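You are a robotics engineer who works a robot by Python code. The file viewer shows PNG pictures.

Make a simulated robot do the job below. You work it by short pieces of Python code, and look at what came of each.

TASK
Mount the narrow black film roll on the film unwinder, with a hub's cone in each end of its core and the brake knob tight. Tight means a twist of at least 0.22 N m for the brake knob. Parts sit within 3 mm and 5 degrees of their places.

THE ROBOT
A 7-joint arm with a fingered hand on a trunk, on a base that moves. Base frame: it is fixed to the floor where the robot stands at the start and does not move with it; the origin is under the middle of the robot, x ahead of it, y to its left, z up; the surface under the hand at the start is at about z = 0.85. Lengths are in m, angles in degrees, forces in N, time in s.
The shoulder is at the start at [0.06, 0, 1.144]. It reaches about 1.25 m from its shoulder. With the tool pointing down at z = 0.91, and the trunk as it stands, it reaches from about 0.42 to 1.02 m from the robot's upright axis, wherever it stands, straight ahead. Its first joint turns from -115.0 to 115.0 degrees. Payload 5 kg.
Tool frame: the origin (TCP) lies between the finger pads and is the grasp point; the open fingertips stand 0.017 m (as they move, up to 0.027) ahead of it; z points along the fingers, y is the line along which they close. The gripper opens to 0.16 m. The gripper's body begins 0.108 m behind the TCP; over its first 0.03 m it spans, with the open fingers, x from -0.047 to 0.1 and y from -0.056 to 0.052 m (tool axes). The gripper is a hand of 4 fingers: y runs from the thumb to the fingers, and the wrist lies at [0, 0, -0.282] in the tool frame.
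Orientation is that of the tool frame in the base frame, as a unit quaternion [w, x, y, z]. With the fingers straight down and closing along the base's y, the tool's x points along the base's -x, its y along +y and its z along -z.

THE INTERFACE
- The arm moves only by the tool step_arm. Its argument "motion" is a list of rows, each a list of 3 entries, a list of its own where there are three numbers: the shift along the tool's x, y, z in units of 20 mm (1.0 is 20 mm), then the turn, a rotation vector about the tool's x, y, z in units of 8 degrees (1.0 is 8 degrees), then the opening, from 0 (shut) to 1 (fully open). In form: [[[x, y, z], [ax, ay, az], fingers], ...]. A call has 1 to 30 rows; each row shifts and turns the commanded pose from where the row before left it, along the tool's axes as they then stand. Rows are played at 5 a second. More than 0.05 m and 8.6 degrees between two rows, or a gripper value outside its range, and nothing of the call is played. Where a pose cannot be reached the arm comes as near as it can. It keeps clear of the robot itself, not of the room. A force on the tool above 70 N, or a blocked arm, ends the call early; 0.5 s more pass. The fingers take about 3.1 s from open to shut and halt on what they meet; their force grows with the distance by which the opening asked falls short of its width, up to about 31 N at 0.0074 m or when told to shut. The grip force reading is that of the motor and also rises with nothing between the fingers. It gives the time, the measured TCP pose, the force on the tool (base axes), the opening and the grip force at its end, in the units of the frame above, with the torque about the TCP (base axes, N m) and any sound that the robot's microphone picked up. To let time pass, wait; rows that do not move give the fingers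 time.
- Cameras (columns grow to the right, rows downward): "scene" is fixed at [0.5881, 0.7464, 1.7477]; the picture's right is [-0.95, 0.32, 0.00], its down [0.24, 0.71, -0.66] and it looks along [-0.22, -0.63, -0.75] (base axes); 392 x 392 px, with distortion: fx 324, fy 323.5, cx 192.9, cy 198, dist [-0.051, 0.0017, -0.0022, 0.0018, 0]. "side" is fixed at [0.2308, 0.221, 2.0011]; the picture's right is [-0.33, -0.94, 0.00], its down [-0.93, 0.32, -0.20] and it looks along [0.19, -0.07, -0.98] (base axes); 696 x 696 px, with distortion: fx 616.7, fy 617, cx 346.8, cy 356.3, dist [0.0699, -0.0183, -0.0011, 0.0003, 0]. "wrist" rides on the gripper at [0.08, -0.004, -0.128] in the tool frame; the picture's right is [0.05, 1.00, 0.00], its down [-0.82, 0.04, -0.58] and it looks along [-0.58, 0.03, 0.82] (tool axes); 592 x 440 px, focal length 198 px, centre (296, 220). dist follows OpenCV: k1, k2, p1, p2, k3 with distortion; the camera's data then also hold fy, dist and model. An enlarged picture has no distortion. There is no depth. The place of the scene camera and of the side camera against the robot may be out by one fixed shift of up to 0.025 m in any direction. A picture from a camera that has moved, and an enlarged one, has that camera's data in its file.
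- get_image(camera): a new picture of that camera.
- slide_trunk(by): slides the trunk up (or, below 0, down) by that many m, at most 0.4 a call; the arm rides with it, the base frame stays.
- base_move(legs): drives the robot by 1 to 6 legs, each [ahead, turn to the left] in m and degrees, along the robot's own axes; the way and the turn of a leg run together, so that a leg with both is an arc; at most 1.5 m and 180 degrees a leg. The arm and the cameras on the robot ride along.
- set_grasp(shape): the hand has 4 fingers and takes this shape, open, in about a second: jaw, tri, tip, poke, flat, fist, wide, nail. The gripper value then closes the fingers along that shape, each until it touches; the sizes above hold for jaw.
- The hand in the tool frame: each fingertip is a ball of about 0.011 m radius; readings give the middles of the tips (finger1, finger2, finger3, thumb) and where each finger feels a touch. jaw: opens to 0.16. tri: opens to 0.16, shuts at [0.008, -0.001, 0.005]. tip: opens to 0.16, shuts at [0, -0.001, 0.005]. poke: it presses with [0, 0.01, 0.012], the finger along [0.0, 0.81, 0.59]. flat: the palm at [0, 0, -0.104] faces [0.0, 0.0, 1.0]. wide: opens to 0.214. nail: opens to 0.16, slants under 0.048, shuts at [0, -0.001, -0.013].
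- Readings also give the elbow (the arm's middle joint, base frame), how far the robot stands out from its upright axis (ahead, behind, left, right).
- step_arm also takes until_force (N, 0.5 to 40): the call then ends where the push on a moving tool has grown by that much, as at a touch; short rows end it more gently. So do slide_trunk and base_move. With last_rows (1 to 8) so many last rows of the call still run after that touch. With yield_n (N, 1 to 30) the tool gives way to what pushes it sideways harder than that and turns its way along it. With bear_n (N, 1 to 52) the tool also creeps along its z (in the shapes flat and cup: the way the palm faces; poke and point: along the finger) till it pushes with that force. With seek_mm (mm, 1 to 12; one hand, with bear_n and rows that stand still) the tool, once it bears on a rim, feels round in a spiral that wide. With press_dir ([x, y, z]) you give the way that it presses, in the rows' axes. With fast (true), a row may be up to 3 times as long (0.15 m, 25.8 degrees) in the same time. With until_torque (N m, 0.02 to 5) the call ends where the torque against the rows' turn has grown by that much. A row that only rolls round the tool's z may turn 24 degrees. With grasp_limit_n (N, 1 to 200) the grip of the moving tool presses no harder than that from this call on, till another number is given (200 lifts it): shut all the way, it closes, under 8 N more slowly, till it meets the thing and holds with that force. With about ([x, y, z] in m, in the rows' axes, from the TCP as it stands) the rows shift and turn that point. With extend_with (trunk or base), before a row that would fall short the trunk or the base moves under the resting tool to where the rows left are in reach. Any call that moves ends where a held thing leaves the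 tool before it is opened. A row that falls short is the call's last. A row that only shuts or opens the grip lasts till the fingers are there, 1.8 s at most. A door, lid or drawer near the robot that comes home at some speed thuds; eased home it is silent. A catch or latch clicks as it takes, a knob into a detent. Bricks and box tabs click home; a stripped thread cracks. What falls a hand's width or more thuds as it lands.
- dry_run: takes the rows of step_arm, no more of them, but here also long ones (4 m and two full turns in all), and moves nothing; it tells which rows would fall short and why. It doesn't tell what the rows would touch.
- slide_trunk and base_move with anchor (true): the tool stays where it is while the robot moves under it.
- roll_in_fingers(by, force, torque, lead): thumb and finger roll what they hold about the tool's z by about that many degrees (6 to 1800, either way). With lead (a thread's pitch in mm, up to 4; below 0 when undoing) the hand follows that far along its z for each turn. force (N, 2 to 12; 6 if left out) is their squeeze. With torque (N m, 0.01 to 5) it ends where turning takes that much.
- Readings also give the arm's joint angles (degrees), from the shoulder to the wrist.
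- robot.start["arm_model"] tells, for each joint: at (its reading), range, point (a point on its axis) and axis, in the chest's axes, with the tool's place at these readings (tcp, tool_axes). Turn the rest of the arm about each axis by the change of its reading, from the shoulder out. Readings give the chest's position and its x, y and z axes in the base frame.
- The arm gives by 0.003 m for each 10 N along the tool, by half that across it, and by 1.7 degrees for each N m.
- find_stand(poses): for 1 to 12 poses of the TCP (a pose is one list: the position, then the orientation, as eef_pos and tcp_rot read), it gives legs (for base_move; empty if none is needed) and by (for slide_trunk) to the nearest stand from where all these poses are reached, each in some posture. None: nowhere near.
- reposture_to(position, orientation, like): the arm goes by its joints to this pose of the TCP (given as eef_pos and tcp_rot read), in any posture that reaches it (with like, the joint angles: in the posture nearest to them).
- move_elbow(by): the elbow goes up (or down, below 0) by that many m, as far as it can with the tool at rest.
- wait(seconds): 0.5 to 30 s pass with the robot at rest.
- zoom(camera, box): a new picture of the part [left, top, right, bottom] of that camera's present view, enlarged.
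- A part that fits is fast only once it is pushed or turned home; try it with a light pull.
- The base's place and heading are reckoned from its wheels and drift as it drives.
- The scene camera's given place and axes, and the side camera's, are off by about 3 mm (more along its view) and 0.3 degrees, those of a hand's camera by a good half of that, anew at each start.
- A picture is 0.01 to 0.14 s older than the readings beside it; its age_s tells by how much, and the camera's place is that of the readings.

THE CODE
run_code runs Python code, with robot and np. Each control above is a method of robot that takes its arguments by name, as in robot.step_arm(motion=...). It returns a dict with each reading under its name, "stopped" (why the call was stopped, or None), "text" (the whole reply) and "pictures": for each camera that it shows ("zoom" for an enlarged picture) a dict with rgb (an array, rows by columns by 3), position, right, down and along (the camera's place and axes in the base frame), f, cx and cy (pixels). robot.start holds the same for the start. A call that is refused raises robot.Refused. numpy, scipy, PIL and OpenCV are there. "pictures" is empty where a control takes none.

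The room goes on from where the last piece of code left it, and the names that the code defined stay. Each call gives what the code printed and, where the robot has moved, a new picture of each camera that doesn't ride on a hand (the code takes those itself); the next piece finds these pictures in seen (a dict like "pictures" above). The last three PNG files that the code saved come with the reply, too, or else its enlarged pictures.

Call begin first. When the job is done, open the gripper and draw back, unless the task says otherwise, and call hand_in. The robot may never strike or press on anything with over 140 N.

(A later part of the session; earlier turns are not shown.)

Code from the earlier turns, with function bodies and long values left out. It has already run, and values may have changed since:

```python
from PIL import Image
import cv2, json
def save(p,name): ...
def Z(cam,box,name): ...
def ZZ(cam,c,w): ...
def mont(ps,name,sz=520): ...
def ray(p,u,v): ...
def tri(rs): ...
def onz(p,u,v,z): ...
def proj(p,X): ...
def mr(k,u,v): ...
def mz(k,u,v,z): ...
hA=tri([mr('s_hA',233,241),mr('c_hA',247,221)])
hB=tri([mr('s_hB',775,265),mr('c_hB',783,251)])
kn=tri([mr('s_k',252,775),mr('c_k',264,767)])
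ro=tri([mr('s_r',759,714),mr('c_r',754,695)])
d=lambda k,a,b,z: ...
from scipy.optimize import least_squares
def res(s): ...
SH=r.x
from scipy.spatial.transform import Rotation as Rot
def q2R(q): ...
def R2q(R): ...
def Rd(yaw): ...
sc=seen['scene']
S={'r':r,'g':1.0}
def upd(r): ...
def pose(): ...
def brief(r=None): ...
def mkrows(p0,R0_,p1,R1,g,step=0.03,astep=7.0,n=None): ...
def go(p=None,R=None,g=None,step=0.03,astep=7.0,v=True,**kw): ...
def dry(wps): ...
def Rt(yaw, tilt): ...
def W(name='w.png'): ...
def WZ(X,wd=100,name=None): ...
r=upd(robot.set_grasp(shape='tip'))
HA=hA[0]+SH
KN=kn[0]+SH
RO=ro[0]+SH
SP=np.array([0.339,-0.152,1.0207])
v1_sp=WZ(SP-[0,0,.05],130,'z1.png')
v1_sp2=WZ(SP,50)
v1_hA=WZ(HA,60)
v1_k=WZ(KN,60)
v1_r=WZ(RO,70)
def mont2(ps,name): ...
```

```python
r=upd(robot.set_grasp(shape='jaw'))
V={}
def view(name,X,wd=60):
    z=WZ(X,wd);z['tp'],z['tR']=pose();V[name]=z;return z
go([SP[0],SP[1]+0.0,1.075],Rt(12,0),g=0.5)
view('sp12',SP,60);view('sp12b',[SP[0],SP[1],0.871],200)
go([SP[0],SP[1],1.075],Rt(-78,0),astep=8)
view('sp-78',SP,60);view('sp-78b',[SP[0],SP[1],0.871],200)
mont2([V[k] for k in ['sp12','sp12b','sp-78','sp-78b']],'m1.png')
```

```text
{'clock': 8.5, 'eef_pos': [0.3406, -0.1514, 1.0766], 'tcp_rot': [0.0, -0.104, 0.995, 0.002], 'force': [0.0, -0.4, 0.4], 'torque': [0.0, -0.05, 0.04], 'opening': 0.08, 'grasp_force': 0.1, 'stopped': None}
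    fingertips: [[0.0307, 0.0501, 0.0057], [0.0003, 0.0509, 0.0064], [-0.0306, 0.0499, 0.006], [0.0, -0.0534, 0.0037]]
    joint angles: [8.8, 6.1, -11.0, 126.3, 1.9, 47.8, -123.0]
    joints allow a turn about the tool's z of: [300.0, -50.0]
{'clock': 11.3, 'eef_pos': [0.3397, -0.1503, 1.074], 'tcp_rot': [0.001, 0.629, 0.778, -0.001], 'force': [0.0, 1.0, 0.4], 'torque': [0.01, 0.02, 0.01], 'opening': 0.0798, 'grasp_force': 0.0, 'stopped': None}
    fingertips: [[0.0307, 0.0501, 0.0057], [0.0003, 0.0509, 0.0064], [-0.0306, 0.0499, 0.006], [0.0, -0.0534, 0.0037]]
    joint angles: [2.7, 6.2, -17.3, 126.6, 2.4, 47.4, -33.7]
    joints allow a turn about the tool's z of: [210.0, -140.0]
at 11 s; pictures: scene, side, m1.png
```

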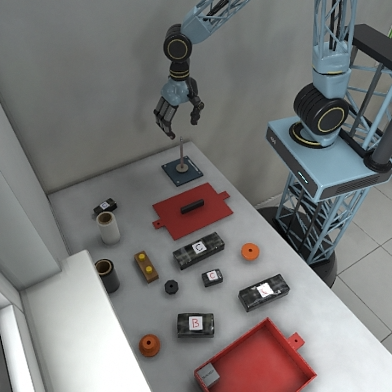

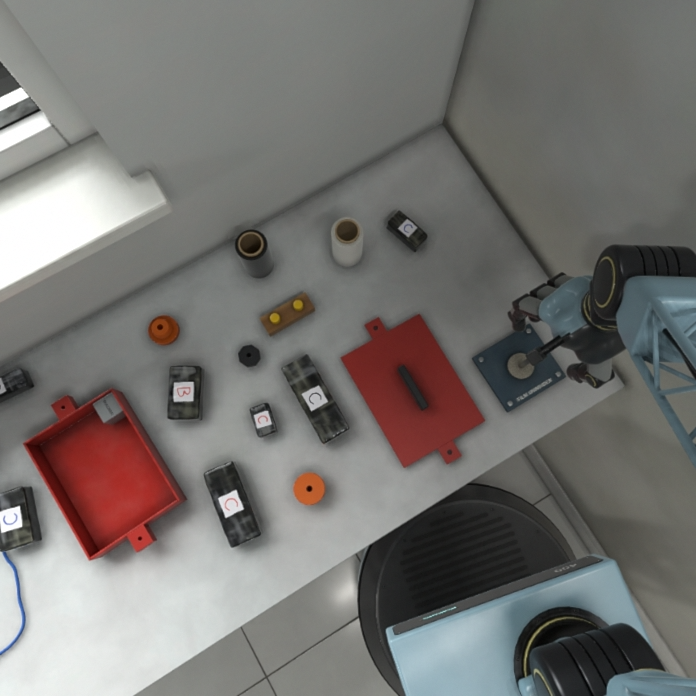

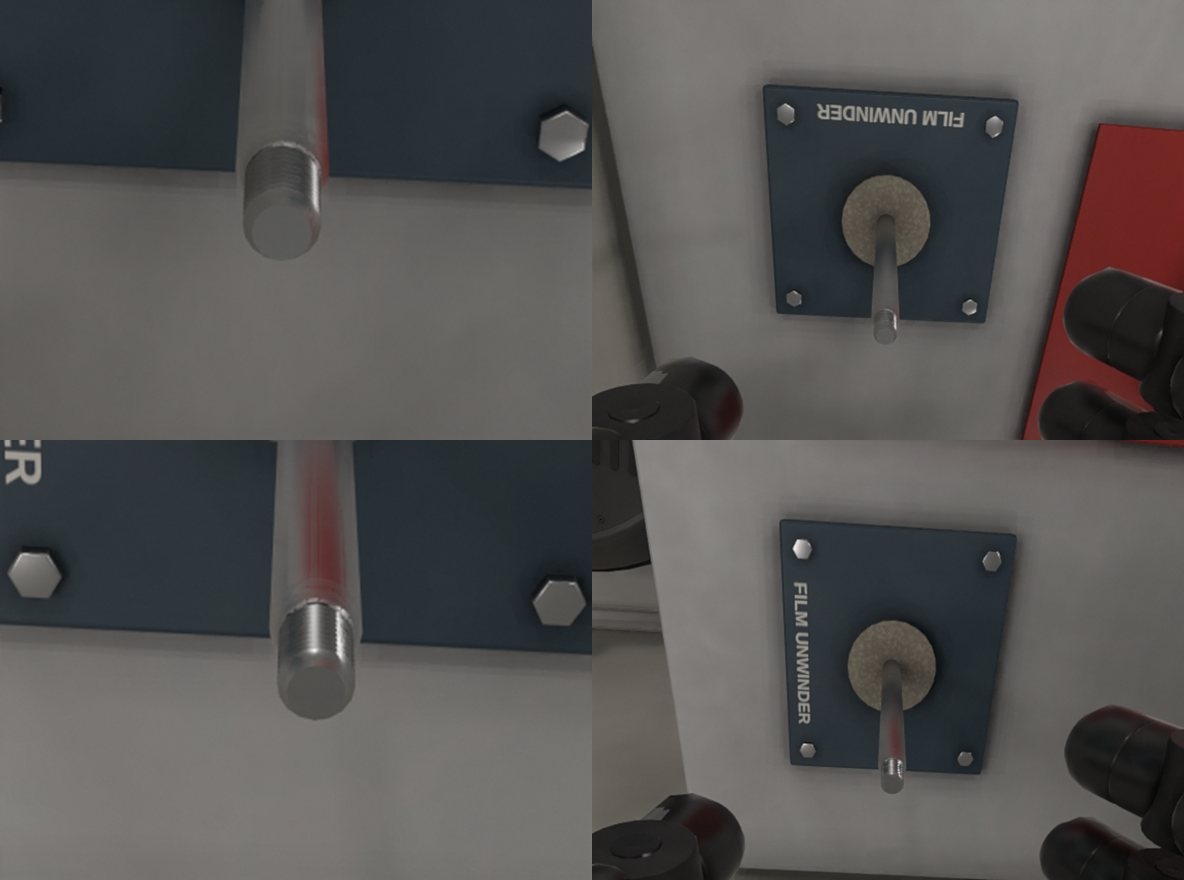

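```python
go([SP[0],SP[1],1.075],Rt(-168,0),astep=8)
view('sp-168',SP,60);view('sp-168b',[SP[0],SP[1],0.871],200)
dry([([SP[0],SP[1],1.075],Rt(-200,-31)),([SP[0],SP[1],0.90],Rt(-200,-31))])
dry([([SP[0],SP[1],1.075],Rt(-230,-31)),([SP[0],SP[1],0.90],Rt(-230,-31))])
dry([([SP[0],SP[1],1.075],Rt(-258,-31)),([SP[0],SP[1],0.90],Rt(-258,-31))])
dry([([0.5,0.3,1.05],Rt(-168,-31)),([HA[0],HA[1],0.88],Rt(-168,-31))])
```

```text
{'clock': 14.2, 'eef_pos': [0.3384, -0.1545, 1.0755], 'tcp_rot': [0.001, 0.995, 0.105, -0.001], 'force': [0.4, 0.3, -0.6], 'torque': [0.01, -0.02, -0.04], 'opening': 0.0798, 'grasp_force': 0.0, 'stopped': None}
    fingertips: [[0.0307, 0.0501, 0.0057], [0.0003, 0.0509, 0.0064], [-0.0306, 0.0499, 0.006], [0.0, -0.0534, 0.0037]]
    joint angles: [-3.4, 6.4, -24.1, 126.5, 3.4, 47.8, 55.1]
    joints allow a turn about the tool's z of: [120.0, -230.0]
would fall short: row 3, 4 (row 3: joint 4 at its end (1 is at the shoulder); short by 0.078 m and 0.0 degrees; the last pose is in reach with the trunk moved by -0.2 m; with extend_with the robot looks for a place from which the rows are in reach)
fingertips at the last pose, as now bent (base frame): [[0.349, -0.207, 0.91], [0.326, -0.199, 0.894], [0.301, -0.19, 0.879], [0.359, -0.102, 0.897]]
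would fall short: row 5 (row 5: joint 4 at its end (1 is at the shoulder); short by 0.088 m and 0.0 degrees; the last pose is in reach with the trunk moved by -0.1 m; with extend_with the robot looks for a place from which the rows are in reach)
fingertips at the last pose, as now bent (base frame): [[0.319, -0.205, 0.91], [0.303, -0.186, 0.894], [0.286, -0.166, 0.879], [0.381, -0.118, 0.897]]
every row is in reach
fingertips at the last pose, as now bent (base frame): [[0.296, -0.189, 0.91], [0.291, -0.165, 0.894], [0.286, -0.139, 0.879], [0.391, -0.142, 0.897]]
every row is in reach
fingertips at the last pose, as now bent (base frame): [[0.662, 0.415, 0.892], [0.637, 0.409, 0.875], [0.612, 0.404, 0.861], [0.614, 0.51, 0.878]]
at 14 s; pictures: scene, side, 070_zoom.png, 072_zoom.png
```

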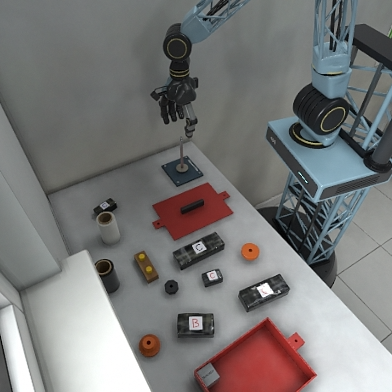

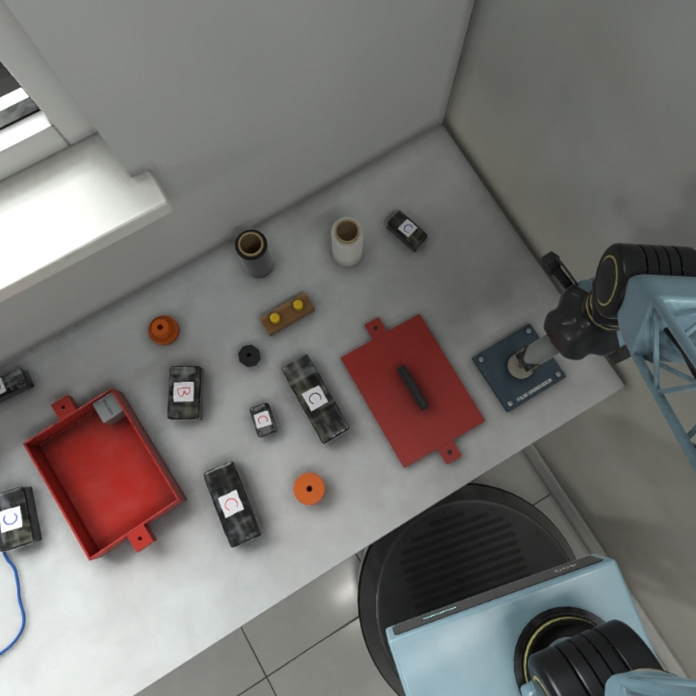

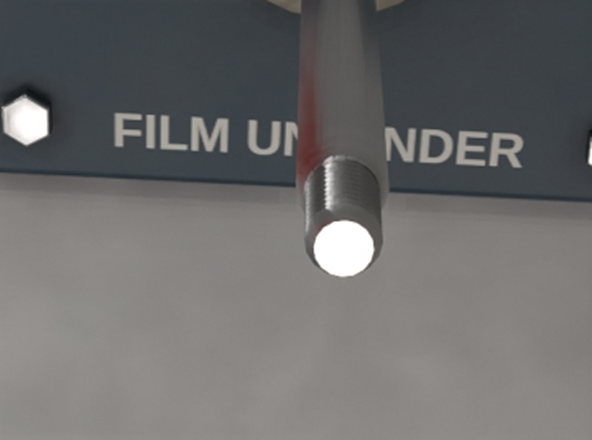

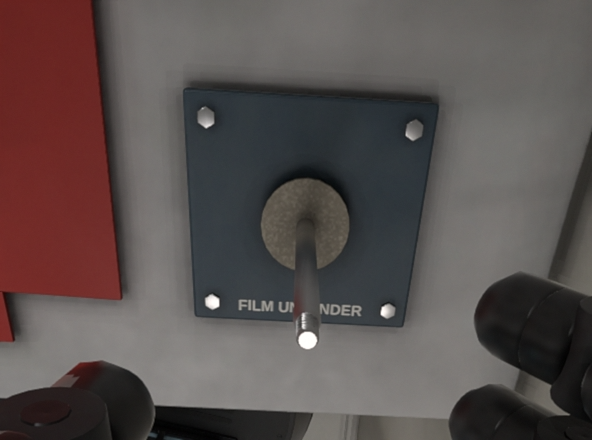

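```python
go([SP[0],SP[1],1.075],Rt(-258,-31),astep=8)
r=upd(robot.wait(seconds=1));brief()
view('spT',SP,60);view('spTb',[SP[0],SP[1],0.871],200)
mont2([V[k] for k in ['spT','spTb']],'m1.png')
for k in ['sp12','sp-78','sp-168','spT']:
    z=V[k];print(k,z['tR'].T@(z['position']-z['tp']),z['tR'].T@z['along'],z['f'])
```

```text
{'clock': 19.0, 'eef_pos': [0.3382, -0.1523, 1.0757], 'tcp_rot': [0.164, 0.749, -0.607, 0.21], 'force': [0.5, 0.6, 0.2], 'torque': [0.03, -0.04, 0.02], 'opening': 0.0798, 'grasp_force': 0.0, 'stopped': None}
    fingertips: [[0.0307, 0.0501, 0.0057], [0.0003, 0.0509, 0.0064], [-0.0306, 0.0499, 0.006], [0.0, -0.0534, 0.0037]]
    joint angles: [-74.5, 20.7, -85.6, 136.1, -15.4, 31.2, 171.8]
    joints allow a turn about the tool's z of: [80.0, -360.0]
{'clock': 20.0, 'eef_pos': [0.3384, -0.152, 1.0756], 'tcp_rot': [0.165, 0.749, -0.607, 0.209], 'force': [0.3, 0.3, 0.9], 'torque': [0.01, 0.02, -0.03], 'opening': 0.0798, 'grasp_force': 0.1, 'stopped': None}
    mean force: [-0.07, 0.17, -0.16]
    fingertips: [[0.0307, 0.0501, 0.0057], [0.0003, 0.0509, 0.0064], [-0.0306, 0.0499, 0.006], [0.0, -0.0534, 0.0037]]
    joint angles: [-74.5, 20.7, -85.6, 136.1, -15.4, 31.2, 171.8]
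sp12 [ 0.0811 -0.0047 -0.1274] [-0.5777  0.0309  0.8157] 1955.0
sp-78 [ 0.0791 -0.0037 -0.1273] [-0.5765  0.0294  0.8166] 1955.0
sp-168 [ 0.0794 -0.0037 -0.1286] [-0.5785  0.0277  0.8153] 1955.0
spT [ 0.0786 -0.0022 -0.128 ] [-0.5774  0.0306  0.8158] 1955.0
at 20 s; pictures: scene, side, m1.png
```

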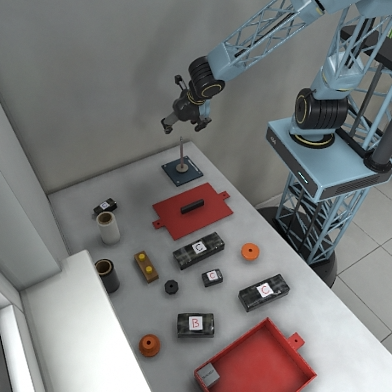

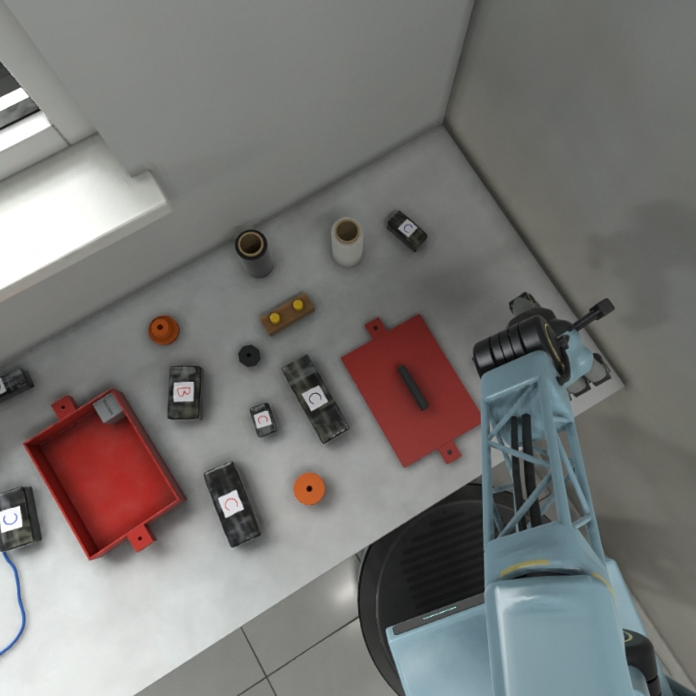

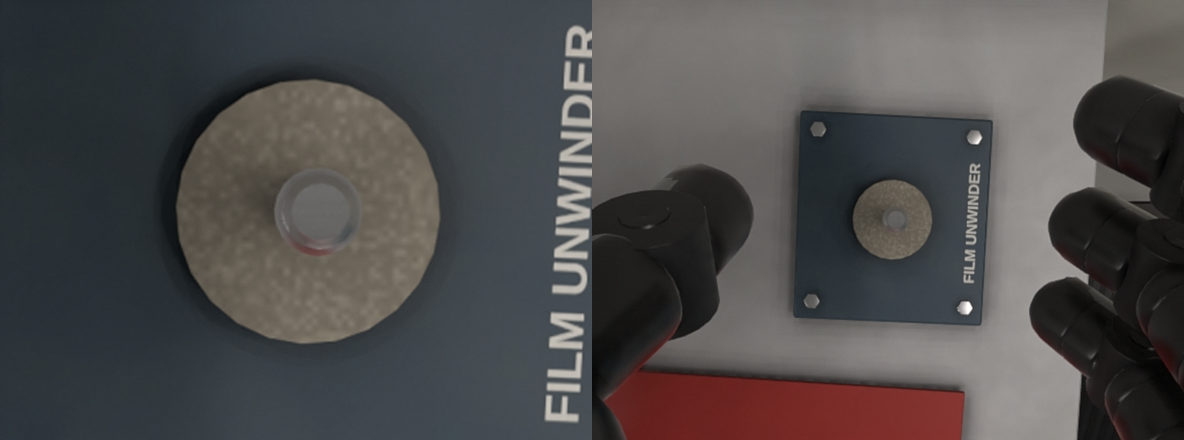

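```python
OB=[('sp12','top',281,230),('sp-78','top',316,252),('sp-168','top',344,248),('spT','top',320.5,211.5),('spT','disc',308,211),
('sp12b','disc',294,220.5),('sp-78b','disc',300,226),('sp-168b','disc',305.5,224),
('sp12b','NR',194,113),('sp12b','NL',402,126),('sp12b','FL',378,307),('sp12b','FR',202,298),
('sp-78b','NL',210,109),('sp-78b','FL',400,121),('sp-78b','FR',373,319),('sp-78b','NR',215,310),
('sp-168b','FL',206,117),('sp-168b','FR',414,130),('sp-168b','NR',388,311),('sp-168b','NL',212,301),
('spTb','FR',226,129),('spTb','NR',383,137),('spTb','NL',373,308),('spTb','FL',219,301)]
def camfix(p,c):
    C=np.stack([p['right'],p['down'],p['along']],1)
    C2=C@Rot.from_rotvec(c[3:6]).as_matrix()
    q=dict(p);q['position']=np.array(p['position'])+C@c[:3];q['right'],q['down'],q['along']=C2.T
    return q
def BA(OB,fix=True):
    names=sorted(set(o[1] for o in OB))
    x0=np.concatenate([np.zeros(6)]+[tri([ray(V[v],u,w) for v,n,u,w in OB if n==m])[0] for m in names])
    def f(x):
        out=[]
        for v,n,u,w in OB:
            o,d=ray(camfix(V[v],x[:6]),u,w);X=x[6+3*names.index(n):][:3]
            out+=list(np.cross(X-o,d)/0.0004)
        out+=list(x[:3]/(0.002 if fix else 1e-6))+list(x[3:6]/(0.003 if fix else 1e-6))
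        return out
    r=least_squares(f,x0,x_scale=1e-3)
    L={n:r.x[6+3*i:9+3*i] for i,n in enumerate(names)}
    e=np.linalg.norm(r.fun[:-6].reshape(-1,3),axis=1)*0.4
    return r.x[:6],L,e
for fx in (False,True):
    CF,L,e=BA(OB,fx);print(CF,L,np.round(e,2),sep='\n')
```

```text
[-0. -0. -0.  0. -0. -0.]
{'FL': array([ 0.3739, -0.0942,  0.8731]), 'FR': array([ 0.3949, -0.1947,  0.8728]), 'NL': array([ 0.2828, -0.1134,  0.8724]), 'NR': array([ 0.3036, -0.214 ,  0.8721]), 'disc': array([ 0.339 , -0.1542,  0.8758]), 'top': array([ 0.339 , -0.1543,  1.0247])}
[0.77 2.61 2.63 2.37 2.72 1.07 2.71 3.02 0.95 0.84 1.18 1.   2.69 2.35 2.37 2.53 3.01 2.9  3.12 2.75 2.61 2.73 2.88 2.44]
[-0.0018 -0.0014 -0.0016  0.0031 -0.0007 -0.0011]
{'FL': array([ 0.3755, -0.0924,  0.8592]), 'FR': array([ 0.3975, -0.1972,  0.8588]), 'NL': array([ 0.2805, -0.1124,  0.8585]), 'NR': array([ 0.3023, -0.2174,  0.8582]), 'disc': array([ 0.3392, -0.155 ,  0.8622]), 'top': array([ 0.3391, -0.1549,  1.0185])}
[0.61 0.99 0.71 0.13 0.04 0.4  0.8  0.57 0.54 0.62 0.31 0.4  0.64 0.47 0.55 0.9  0.52 0.47 0.63 0.38 0.17 0.08 0.27 0.32]
at 20 s; pictures: none, as the robot has not moved
```

```python
V['v1sp2']=v1_sp2;V['v1sp']=v1_sp
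OB+=[('v1sp2','top',308,225),('v1sp','disc',479,232),('v1sp','NR',300,57),('v1sp','FR',398,376)]
CF,L,e=BA(OB);print(CF,L,np.round(e,2),sep='\n')
go([0.40,0.0,1.10],Rt(-215,-31),astep=8)
go([0.52,0.36,1.02],Rt(-168,-31),astep=8)
r=upd(robot.set_grasp(shape='tip'));S['g']=1.0
view('a1',HA,70);view('k1',KN,70);view('r1',RO,120)
mont2([V['a1'],V['k1'],V['r1'],W()],'m1.png')
```

```text
[-0.0019 -0.0014  0.0005  0.0032  0.     -0.003 ]
{'FL': array([ 0.3748, -0.0932,  0.8621]), 'FR': array([ 0.3969, -0.1966,  0.8611]), 'NL': array([ 0.2812, -0.1131,  0.8615]), 'NR': array([ 0.3029, -0.2166,  0.8608]), 'disc': array([ 0.3389, -0.155 ,  0.8663]), 'top': array([ 0.339 , -0.1549,  1.019 ])}
[0.75 0.97 0.73 0.13 0.08 0.5  1.15 0.08 0.63 0.72 0.4  0.52 0.64 0.48 0.39 0.79 0.46 0.65 0.76 0.36 0.04 0.29 0.36 0.22 0.53 0.88 0.55 0.4 ]
{'clock': 21.7, 'eef_pos': [0.4005, -0.0005, 1.0984], 'tcp_rot': [0.085, 0.919, -0.29, 0.254], 'force': [0.8, 0.4, -0.3], 'torque': [0.04, 0.01, 0.02], 'opening': 0.0798, 'grasp_force': 0.1, 'stopped': None}
    fingertips: [[0.0307, 0.0501, 0.0057], [0.0003, 0.0509, 0.0064], [-0.0306, 0.0499, 0.006], [0.0, -0.0534, 0.0037]]
    joint angles: [-99.4, 16.7, -95.1, 136.6, -11.3, 21.9, 142.2]
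    joints allow a turn about the tool's z of: [10.0, -30.0]
{'clock': 24.9, 'eef_pos': [0.5187, 0.3624, 1.0207], 'tcp_rot': [-0.031, 0.959, 0.099, 0.265], 'force': [-0.5, 0.2, 0.8], 'torque': [0.04, -0.01, -0.02], 'opening': 0.0798, 'grasp_force': 0.0, 'stopped': None}
    fingertips: [[0.0294, 0.0509, 0.006], [0.0003, 0.0509, 0.0064], [-0.0306, 0.0499, 0.006], [0.0, -0.0534, 0.0037]]
    joint angles: [-56.1, 26.2, -26.0, 114.7, -1.8, 12.4, 115.2]
    joints allow a turn about the tool's z of: [120.0, -350.0]
at 26 s; pictures: scene, side, w.png, m1.png
```

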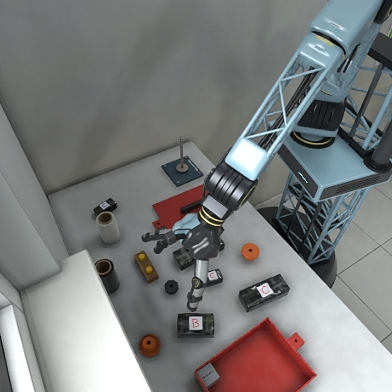

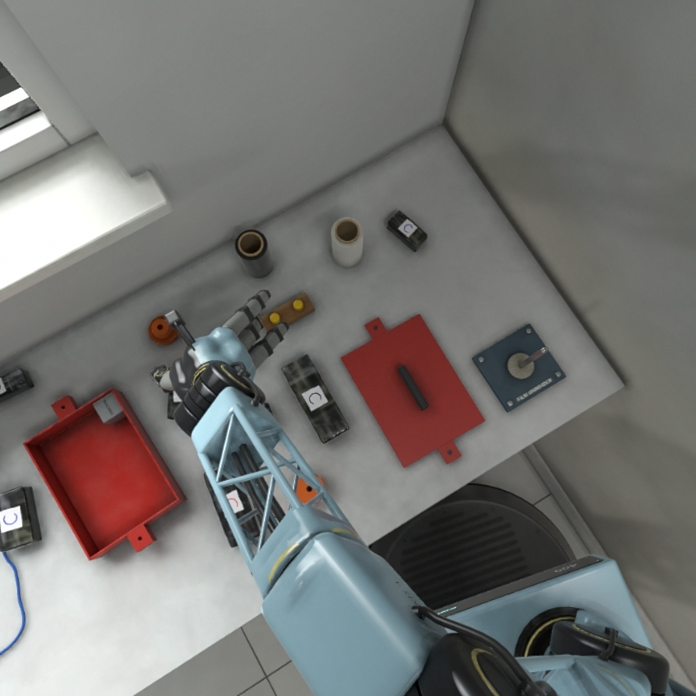

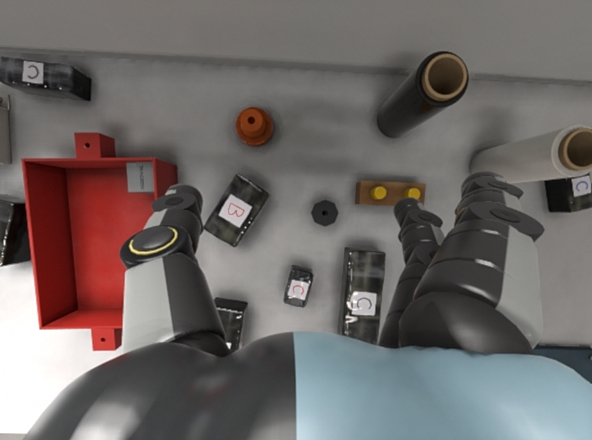

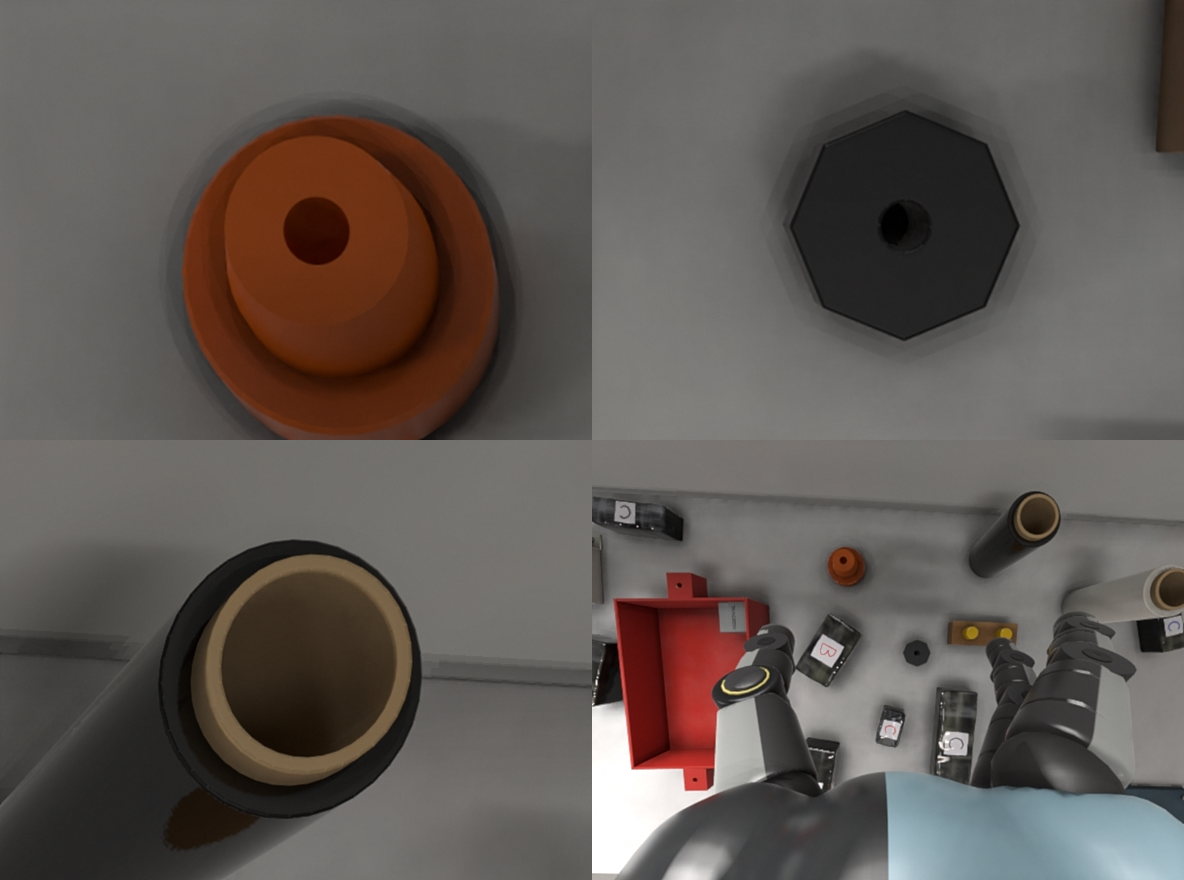

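```python
V['v1hA']=v1_hA;V['v1k']=v1_k;V['v1r']=v1_r
OB+=[('a1','hA',316.5,230.5),('v1hA','hA',303,227),('k1','kn',313,225),('v1k','kn',299.5,225),('r1','ro',309,222),('v1r','ro',298,223)]
CF,L,e=BA(OB);print(CF,L,np.round(e,2),sep='\n')
go([0.57,0.43,0.96],Rt(-168,-31),g=0.45)
go([L['hA'][0]-0.003,L['hA'][1],0.93],Rt(-168,-31),g=0.45)
view('a2',L['hA'],110);view('k2',KN,70);view('r2',RO,120)
mont2([V['a2'],V['k2'],V['r2'],W()],'m1.png')
```

```text
[-0.001  -0.0021  0.0004  0.0002 -0.0036 -0.0017]
{'FL': array([ 0.3749, -0.0934,  0.8638]), 'FR': array([ 0.3966, -0.1964,  0.8623]), 'NL': array([ 0.2816, -0.113 ,  0.8632]), 'NR': array([ 0.3029, -0.2162,  0.8619]), 'disc': array([ 0.3389, -0.1548,  0.8671]), 'hA': array([0.6256, 0.4551, 0.8782]), 'kn': array([0.5237, 0.3162, 0.8672]), 'ro': array([0.6947, 0.245 , 0.9551]), 'top': array([ 0.3389, -0.1549,  1.0187])}
[0.6  1.25 0.74 0.25 0.42 0.68 0.87 0.27 0.8  0.93 0.62 0.76 0.55 0.35 0.16 0.47 0.5  0.83 0.96 0.42 0.39 0.17 0.43 0.64 0.91 0.81 0.65 0.57 0.25
 0.25 0.3  0.3  0.79 0.79]
{'clock': 27.1, 'eef_pos': [0.5699, 0.4314, 0.9621], 'tcp_rot': [-0.026, 0.957, 0.104, 0.268], 'force': [-0.7, 0.2, 0.3], 'torque': [0.0, -0.01, 0.01], 'opening': 0.1032, 'grasp_force': 0.1, 'stopped': None}
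    fingertips: [[0.0297, 0.1248, -0.0155], [-0.0009, 0.0562, 0.0061], [-0.0299, 0.1232, -0.0136], [0.0003, -0.0674, 0.004]]
    joint angles: [-55.2, 38.1, -23.8, 103.5, 1.2, 12.7, 116.3]
    joints allow a turn about the tool's z of: [110.0, -350.0]
{'clock': 29.0, 'eef_pos': [0.6229, 0.4562, 0.9297], 'tcp_rot': [-0.029, 0.958, 0.103, 0.266], 'force': [-0.7, -0.7, 0.5], 'torque': [0.01, 0.0, 0.01], 'opening': 0.0724, 'grasp_force': 0.1, 'stopped': None}
    fingertips: [[0.0297, 0.1248, -0.0155], [0.0006, 0.0463, 0.0054], [-0.03, 0.122, -0.0129], [-0.0004, -0.048, 0.0048]]
    joint angles: [-50.4, 44.8, -20.4, 94.0, 2.8, 14.8, 114.4]
    joints allow a turn about the tool's z of: [110.0, -340.0]
at 29 s; pictures: scene, side, w.png, m1.png
```

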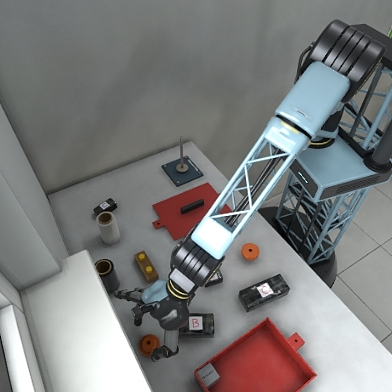

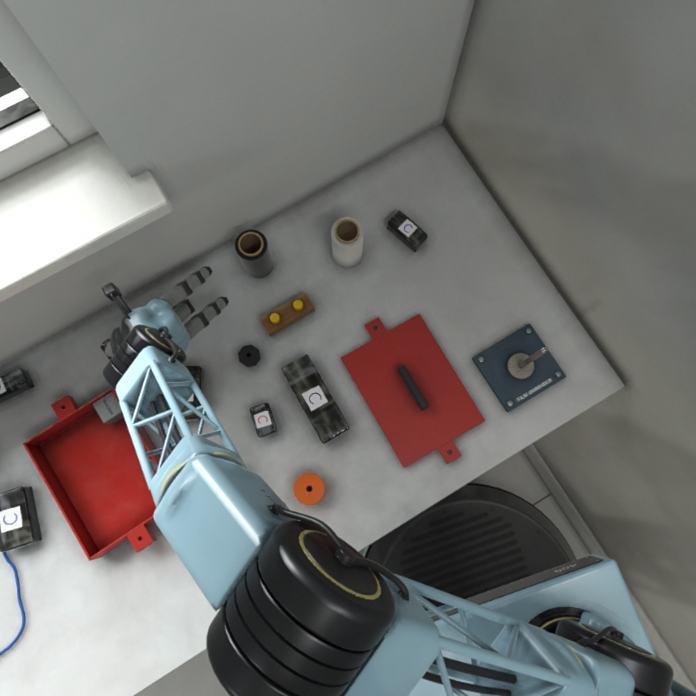

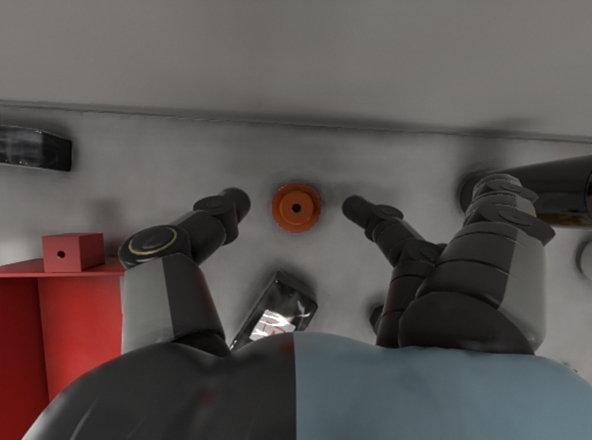

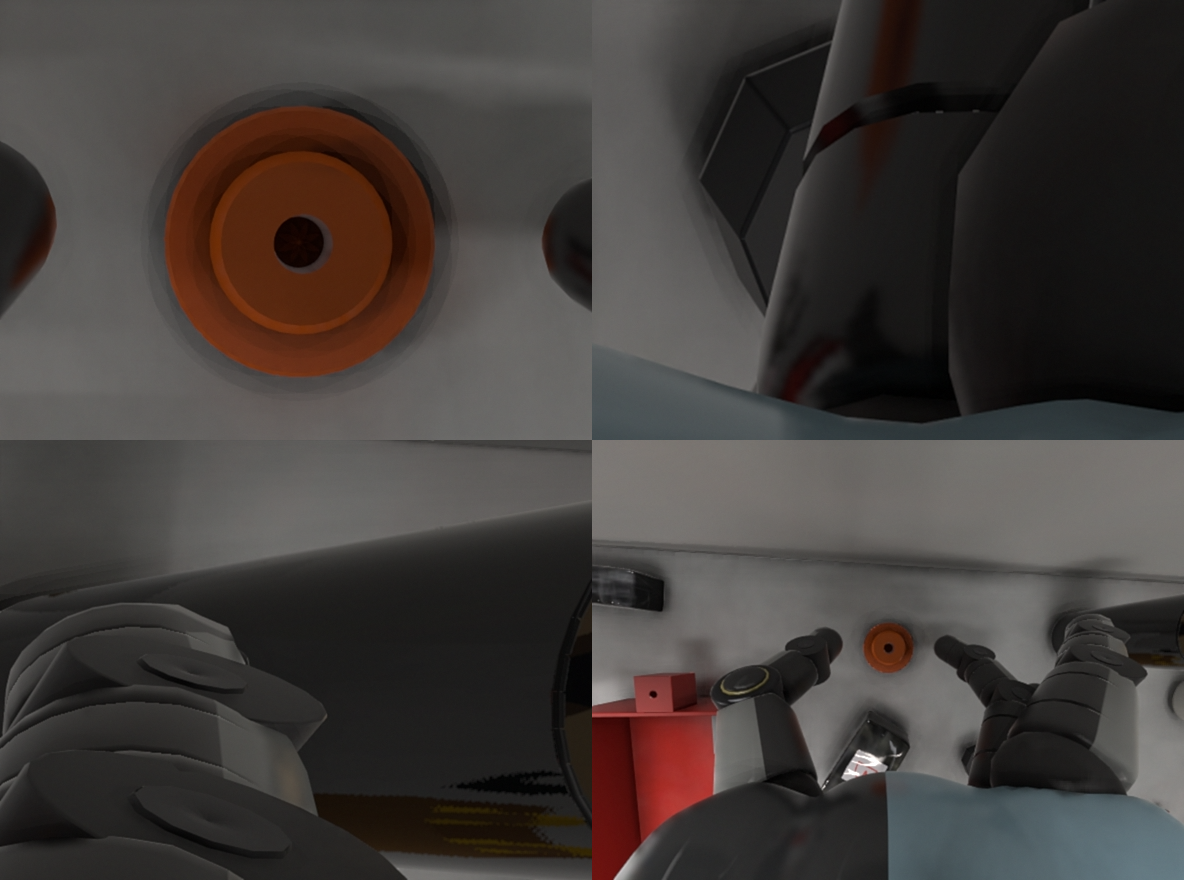

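```python
OB+=[('a2','hA',303,243)]
CF,L,e=BA(OB);print(CF,L['hA'],np.round(e,2),sep='\n')
RA=Rt(-168,-31)
def tips():
    p,R=pose();return p+np.array(S['r']['fingertips'])@R.T
TIP=np.array([0,-0.001,0.005])
def tcp_for(X,R,off=TIP): return np.array(X)-R@off
go(tcp_for([L['hA'][0],L['hA'][1],0.876],RA),RA,step=0.015)
go(tcp_for([L['hA'][0],L['hA'][1],0.854],RA),RA,step=0.0015,until_force=3)
print(tips())
```

```text
[-0.0011 -0.0025  0.0001 -0.0009 -0.003  -0.0019]
[0.6243 0.4545 0.8803]
[0.54 1.29 0.65 0.33 0.36 0.64 0.9  0.29 0.75 0.92 0.59 0.72 0.59 0.36 0.15 0.46 0.5  0.83 1.   0.4  0.33 0.17 0.49 0.62 0.87 0.69 0.8  0.63 0.84
 0.31 0.42 0.42 0.81 0.81 0.89]
{'clock': 30.3, 'eef_pos': [0.6216, 0.4516, 0.8797], 'tcp_rot': [-0.027, 0.958, 0.098, 0.267], 'force': [-0.9, -0.5, -0.4], 'torque': [0.02, 0.04, -0.03], 'opening': 0.0724, 'grasp_force': 0.1, 'stopped': None}
    fingertips: [[0.0297, 0.1248, -0.0155], [0.0006, 0.0463, 0.0054], [-0.03, 0.122, -0.0129], [-0.0004, -0.048, 0.0048]]
    joint angles: [-50.3, 48.6, -20.2, 94.6, 4.1, 10.7, 114.7]
    joints allow a turn about the tool's z of: [110.0, -350.0]
{'clock': 32.9, 'eef_pos': [0.6223, 0.4535, 0.8695], 'tcp_rot': [-0.028, 0.958, 0.098, 0.267], 'force': [0.1, -0.6, 1.0], 'torque': [0.05, 0.03, 0.01], 'opening': 0.0722, 'grasp_force': 0.1, 'stopped': "stopped in row 11: the force on the tool changed by as much as was asked; the commanded pose now lies on the row's line, as far along as the tool got"}
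    fingertips: [[0.0297, 0.1248, -0.0155], [0.0006, 0.0463, 0.0054], [-0.03, 0.122, -0.0129], [-0.0004, -0.048, 0.0048]]
    touch: [-, [-0.0057, 0.0473, 0.0189], -, [-0.0076, -0.0553, 0.018]]
    joint angles: [-50.2, 49.6, -20.0, 94.4, 4.5, 9.9, 114.6]
    joints allow a turn about the tool's z of: [110.0, -350.0]
    stopped in row 11: the force on the tool changed by as much as was asked; the commanded pose now lies on the row's line, as far along as the tool got
[[0.6647 0.3348 0.898 ]
 [0.6349 0.4088 0.8651]
 [0.6154 0.3275 0.8649]
 [0.6147 0.5009 0.8652]]
at 33 s; pictures: scene, side
```

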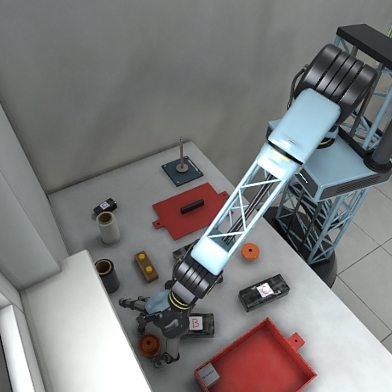

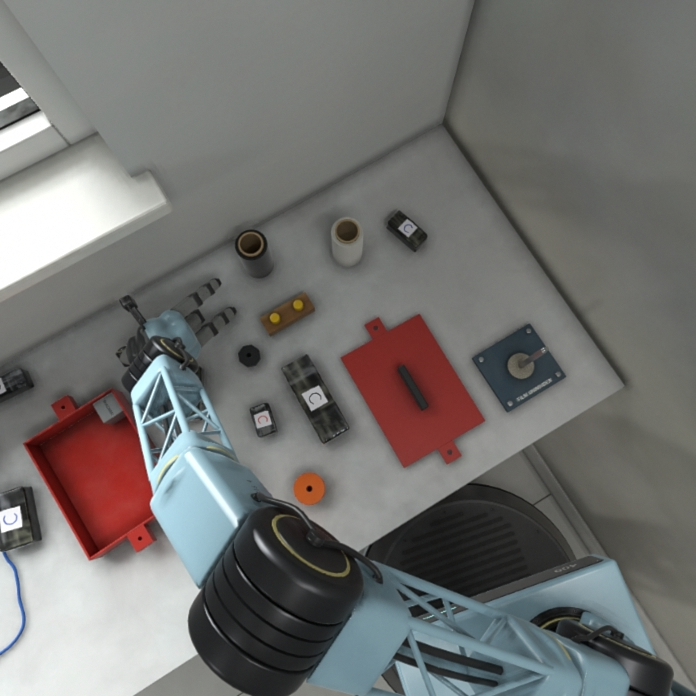

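```python
p,_=pose()
go(p+[0,0,0.0125],None,step=0.006)
view('a3',L['hA'],130)
def hold(g,n=1,**kw):
    S['g']=g
    r=upd(robot.step_arm(motion=[[[0,0,0],[0,0,0],g]]*n,**kw));brief(r);return r
hold(0.29,2)
view('a4',L['hA'],130)
mont2([V['a3'],V['a4']],'m1.png')
```

```text
{'clock': 33.9, 'eef_pos': [0.6225, 0.4517, 0.8821], 'tcp_rot': [-0.027, 0.959, 0.099, 0.266], 'force': [-0.3, 0.4, 0.4], 'torque': [0.0, 0.0, 0.02], 'opening': 0.0716, 'grasp_force': 0.1, 'stopped': None}
    fingertips: [[0.0297, 0.1248, -0.0155], [0.0006, 0.0463, 0.0054], [-0.03, 0.122, -0.0129], [-0.0004, -0.048, 0.0048]]
    joint angles: [-50.4, 48.6, -20.4, 94.5, 4.5, 10.9, 114.4]
    joints allow a turn about the tool's z of: [110.0, -350.0]
{'clock': 35.6, 'eef_pos': [0.6225, 0.4515, 0.8823], 'tcp_rot': [-0.028, 0.958, 0.099, 0.267], 'force': [-0.6, 0.0, -0.6], 'torque': [0.02, -0.02, -0.01], 'opening': 0.0477, 'grasp_force': 0.0, 'stopped': None}
    mean force: [0.02, 0.16, 0.26]
    fingertips: [[0.0297, 0.1248, -0.0155], [0.001, 0.0339, 0.0054], [-0.0294, 0.1239, -0.0147], [-0.0005, -0.0359, 0.0036]]
    joint angles: [-50.4, 48.6, -20.4, 94.5, 4.5, 10.9, 114.4]
    joints allow a turn about the tool's z of: [110.0, -350.0]
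at 36 s; pictures: scene, side, m1.png
```

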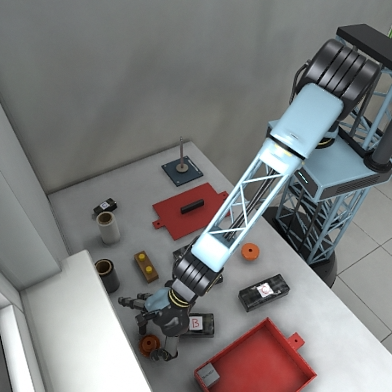

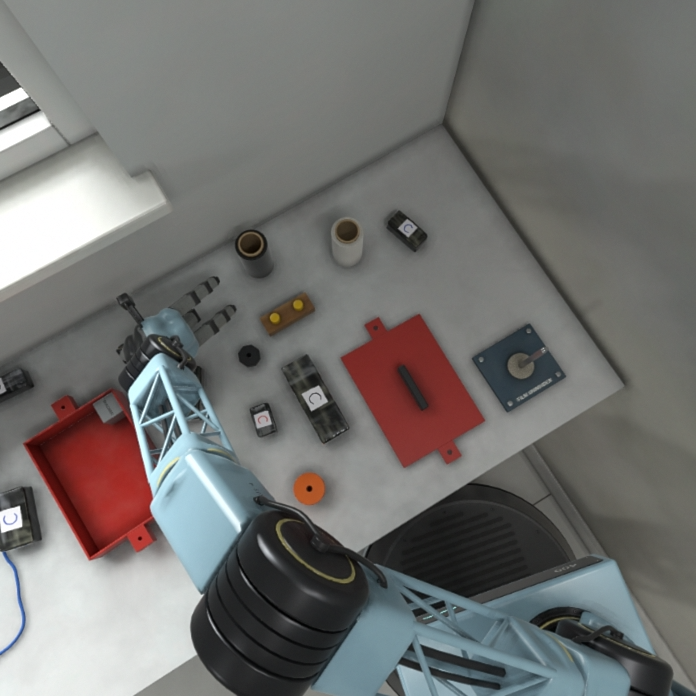

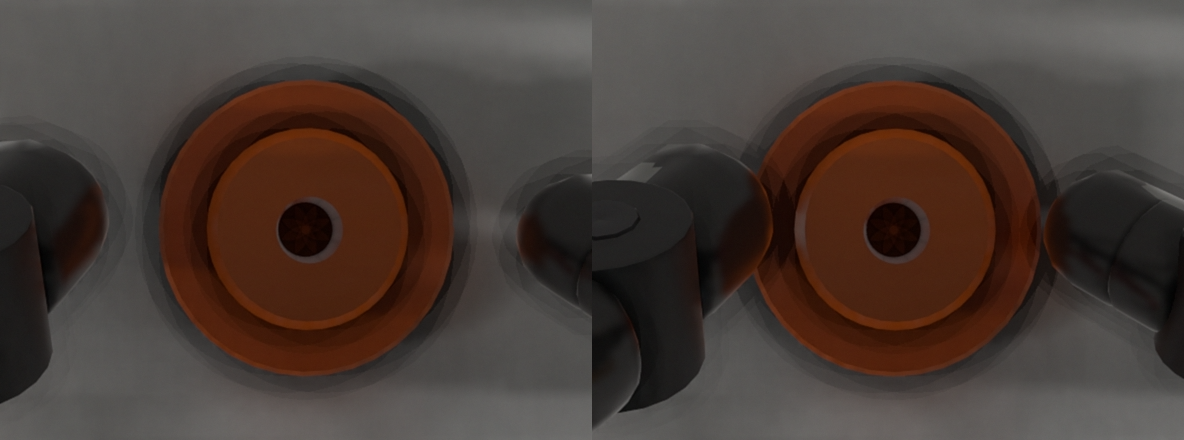

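```python
def rel(d,step=0.01,g=None,v=True,**kw):
    p,R=pose();return go(p+np.array(d),R,g=g,step=step,v=v,**kw)
rel([-0.0012,0.0018,-0.0005])
hold(0.0,3,grasp_limit_n=10)
view('a5',L['hA'],130)
rel([0,0,0.02],step=0.005)
view('a6',L['hA']+[0,0,0.02],130)
mont2([V['a5'],V['a6']],'m1.png')
```

```text
{'clock': 36.2, 'eef_pos': [0.6203, 0.4544, 0.8811], 'tcp_rot': [-0.028, 0.958, 0.099, 0.267], 'force': [-0.5, 0.7, 0.3], 'torque': [0.01, 0.05, 0.04], 'opening': 0.048, 'grasp_force': 0.1, 'stopped': None}
    fingertips: [[0.0297, 0.1248, -0.0155], [0.001, 0.0339, 0.0054], [-0.0294, 0.1239, -0.0147], [-0.0005, -0.0359, 0.0036]]
    joint angles: [-50.8, 48.6, -20.5, 94.5, 4.6, 10.9, 114.5]
    joints allow a turn about the tool's z of: [110.0, -350.0]
{'clock': 38.3, 'eef_pos': [0.6203, 0.4541, 0.8814], 'tcp_rot': [-0.027, 0.958, 0.098, 0.267], 'force': [-1.2, -0.1, 0.3], 'torque': [-0.04, 0.0, 0.0], 'opening': 0.032, 'grasp_force': 10.3, 'stopped': None}
    mean force: [-0.07, -0.05, 0.27]
    fingertips: [[0.0301, 0.1024, 0.001], [0.0003, 0.0276, 0.0075], [-0.0303, 0.1027, 0.0012], [-0.0006, -0.0278, 0.0031]]
    touch: [-, [-0.0035, 0.0256, 0.0197], -, [-0.0006, -0.0174, 0.0061]]
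    joint angles: [-50.8, 48.6, -20.6, 94.5, 4.5, 10.9, 114.6]
    joints allow a turn about the tool's z of: [110.0, -350.0]
{'clock': 39.7, 'eef_pos': [0.6207, 0.4554, 0.901], 'tcp_rot': [-0.028, 0.958, 0.099, 0.267], 'force': [0.5, -0.6, -0.3], 'torque': [0.0, -0.01, 0.0], 'opening': 0.0316, 'grasp_force': 9.6, 'stopped': None}
    fingertips: [[0.0299, 0.0953, 0.0044], [0.0003, 0.0276, 0.0075], [-0.0301, 0.0947, 0.0047], [-0.0006, -0.0278, 0.0031]]
    touch: [-, [-0.003, 0.0272, 0.0195], -, [0.0001, -0.0181, 0.0064]]
    joint angles: [-51.0, 47.1, -21.0, 94.5, 4.6, 12.4, 114.2]
    joints allow a turn about the tool's z of: [110.0, -340.0]
at 40 s; pictures: scene, side, m1.png
```

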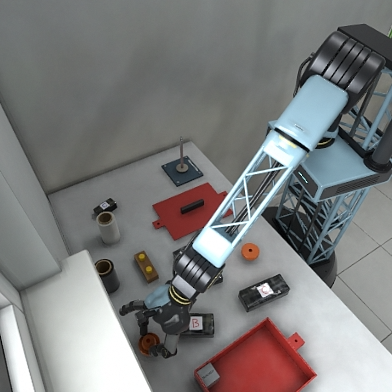

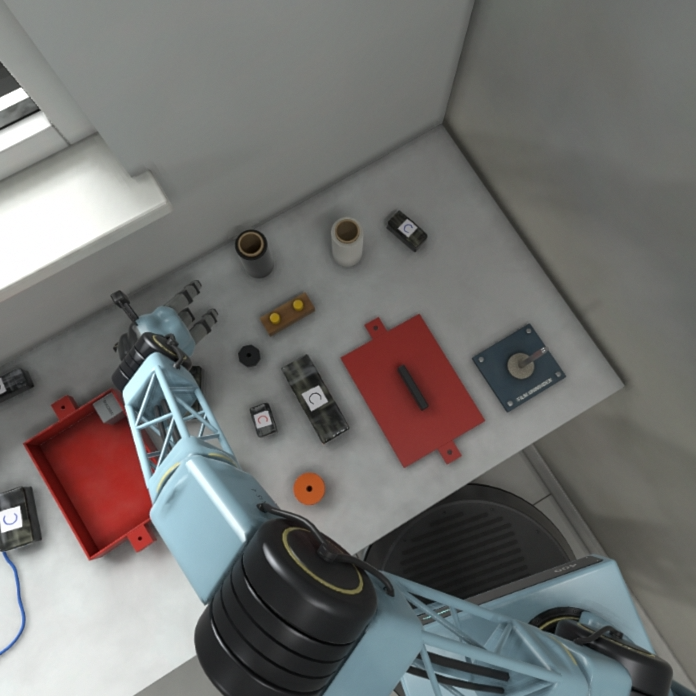

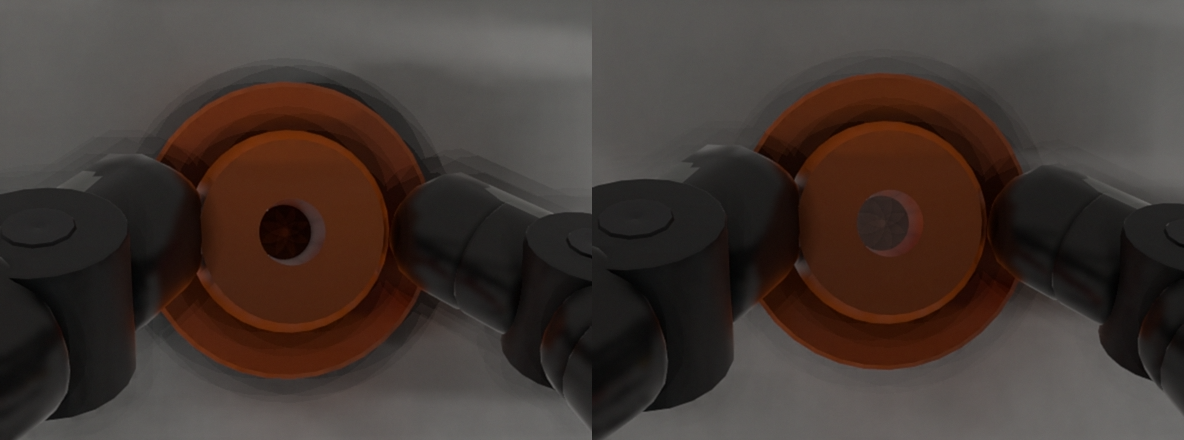

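```python
go([0.57,0.43,0.96],RA,step=0.02)
go([0.47,0.25,1.09],RA,step=0.025)
p,R=pose()
view('h1',p+R@TIP,44);view('h1b',p+R@TIP,110)
mont2([V['h1'],V['h1b']],'m1.png')
for yaw in (-240,-250,-258):
    dry([([0.42,0.05,1.09],Rt(-215,-31)),([SP[0],SP[1],1.09],Rt(yaw,-31)),([SP[0],SP[1],0.895],Rt(yaw,-31))])
```

```text
{'clock': 41.0, 'eef_pos': [0.5916, 0.4407, 0.9369], 'tcp_rot': [-0.028, 0.958, 0.099, 0.267], 'force': [0.1, 0.3, -0.7], 'torque': [-0.02, -0.04, 0.0], 'opening': 0.0126, 'grasp_force': 0.1, 'stopped': 'stopped in row 5: the held thing left the tool; the commanded pose is now the measured one'}
    fingertips: [[0.0305, 0.1232, -0.0136], [0.0003, 0.0152, 0.0051], [-0.0309, 0.1218, -0.0135], [-0.0001, -0.0203, 0.0034]]
    joint angles: [-53.6, 41.7, -22.9, 100.0, 4.6, 12.4, 113.7]
    joints allow a turn about the tool's z of: [110.0, -350.0]
    stopped in row 5: the held thing left the tool; the commanded pose is now the measured one
{'clock': 43.9, 'eef_pos': [0.4697, 0.2484, 1.0895], 'tcp_rot': [-0.029, 0.958, 0.099, 0.269], 'force': [0.2, 0.3, -0.8], 'torque': [-0.04, 0.0, -0.01], 'opening': 0.0001, 'grasp_force': 10.0, 'stopped': None}
    fingertips: [[0.0304, 0.0943, 0.0049], [0.0001, 0.0058, 0.0054], [-0.0297, 0.0947, 0.004], [0.0004, -0.0108, 0.0039]]
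    joint angles: [-59.0, 11.0, -35.0, 126.3, -3.9, 14.1, 107.9]
    joints allow a turn about the tool's z of: [130.0, -340.0]
every row is in reach
fingertips at the last pose, as now bent (base frame): [[0.273, -0.226, 0.909], [0.337, -0.159, 0.892], [0.247, -0.181, 0.879], [0.351, -0.15, 0.894]]
every row is in reach
fingertips at the last pose, as now bent (base frame): [[0.262, -0.213, 0.909], [0.336, -0.159, 0.892], [0.244, -0.164, 0.879], [0.351, -0.152, 0.894]]
every row is in reach
fingertips at the last pose, as now bent (base frame): [[0.254, -0.201, 0.909], [0.335, -0.158, 0.892], [0.243, -0.151, 0.879], [0.351, -0.153, 0.894]]
at 44 s; pictures: scene, side, m1.png
```

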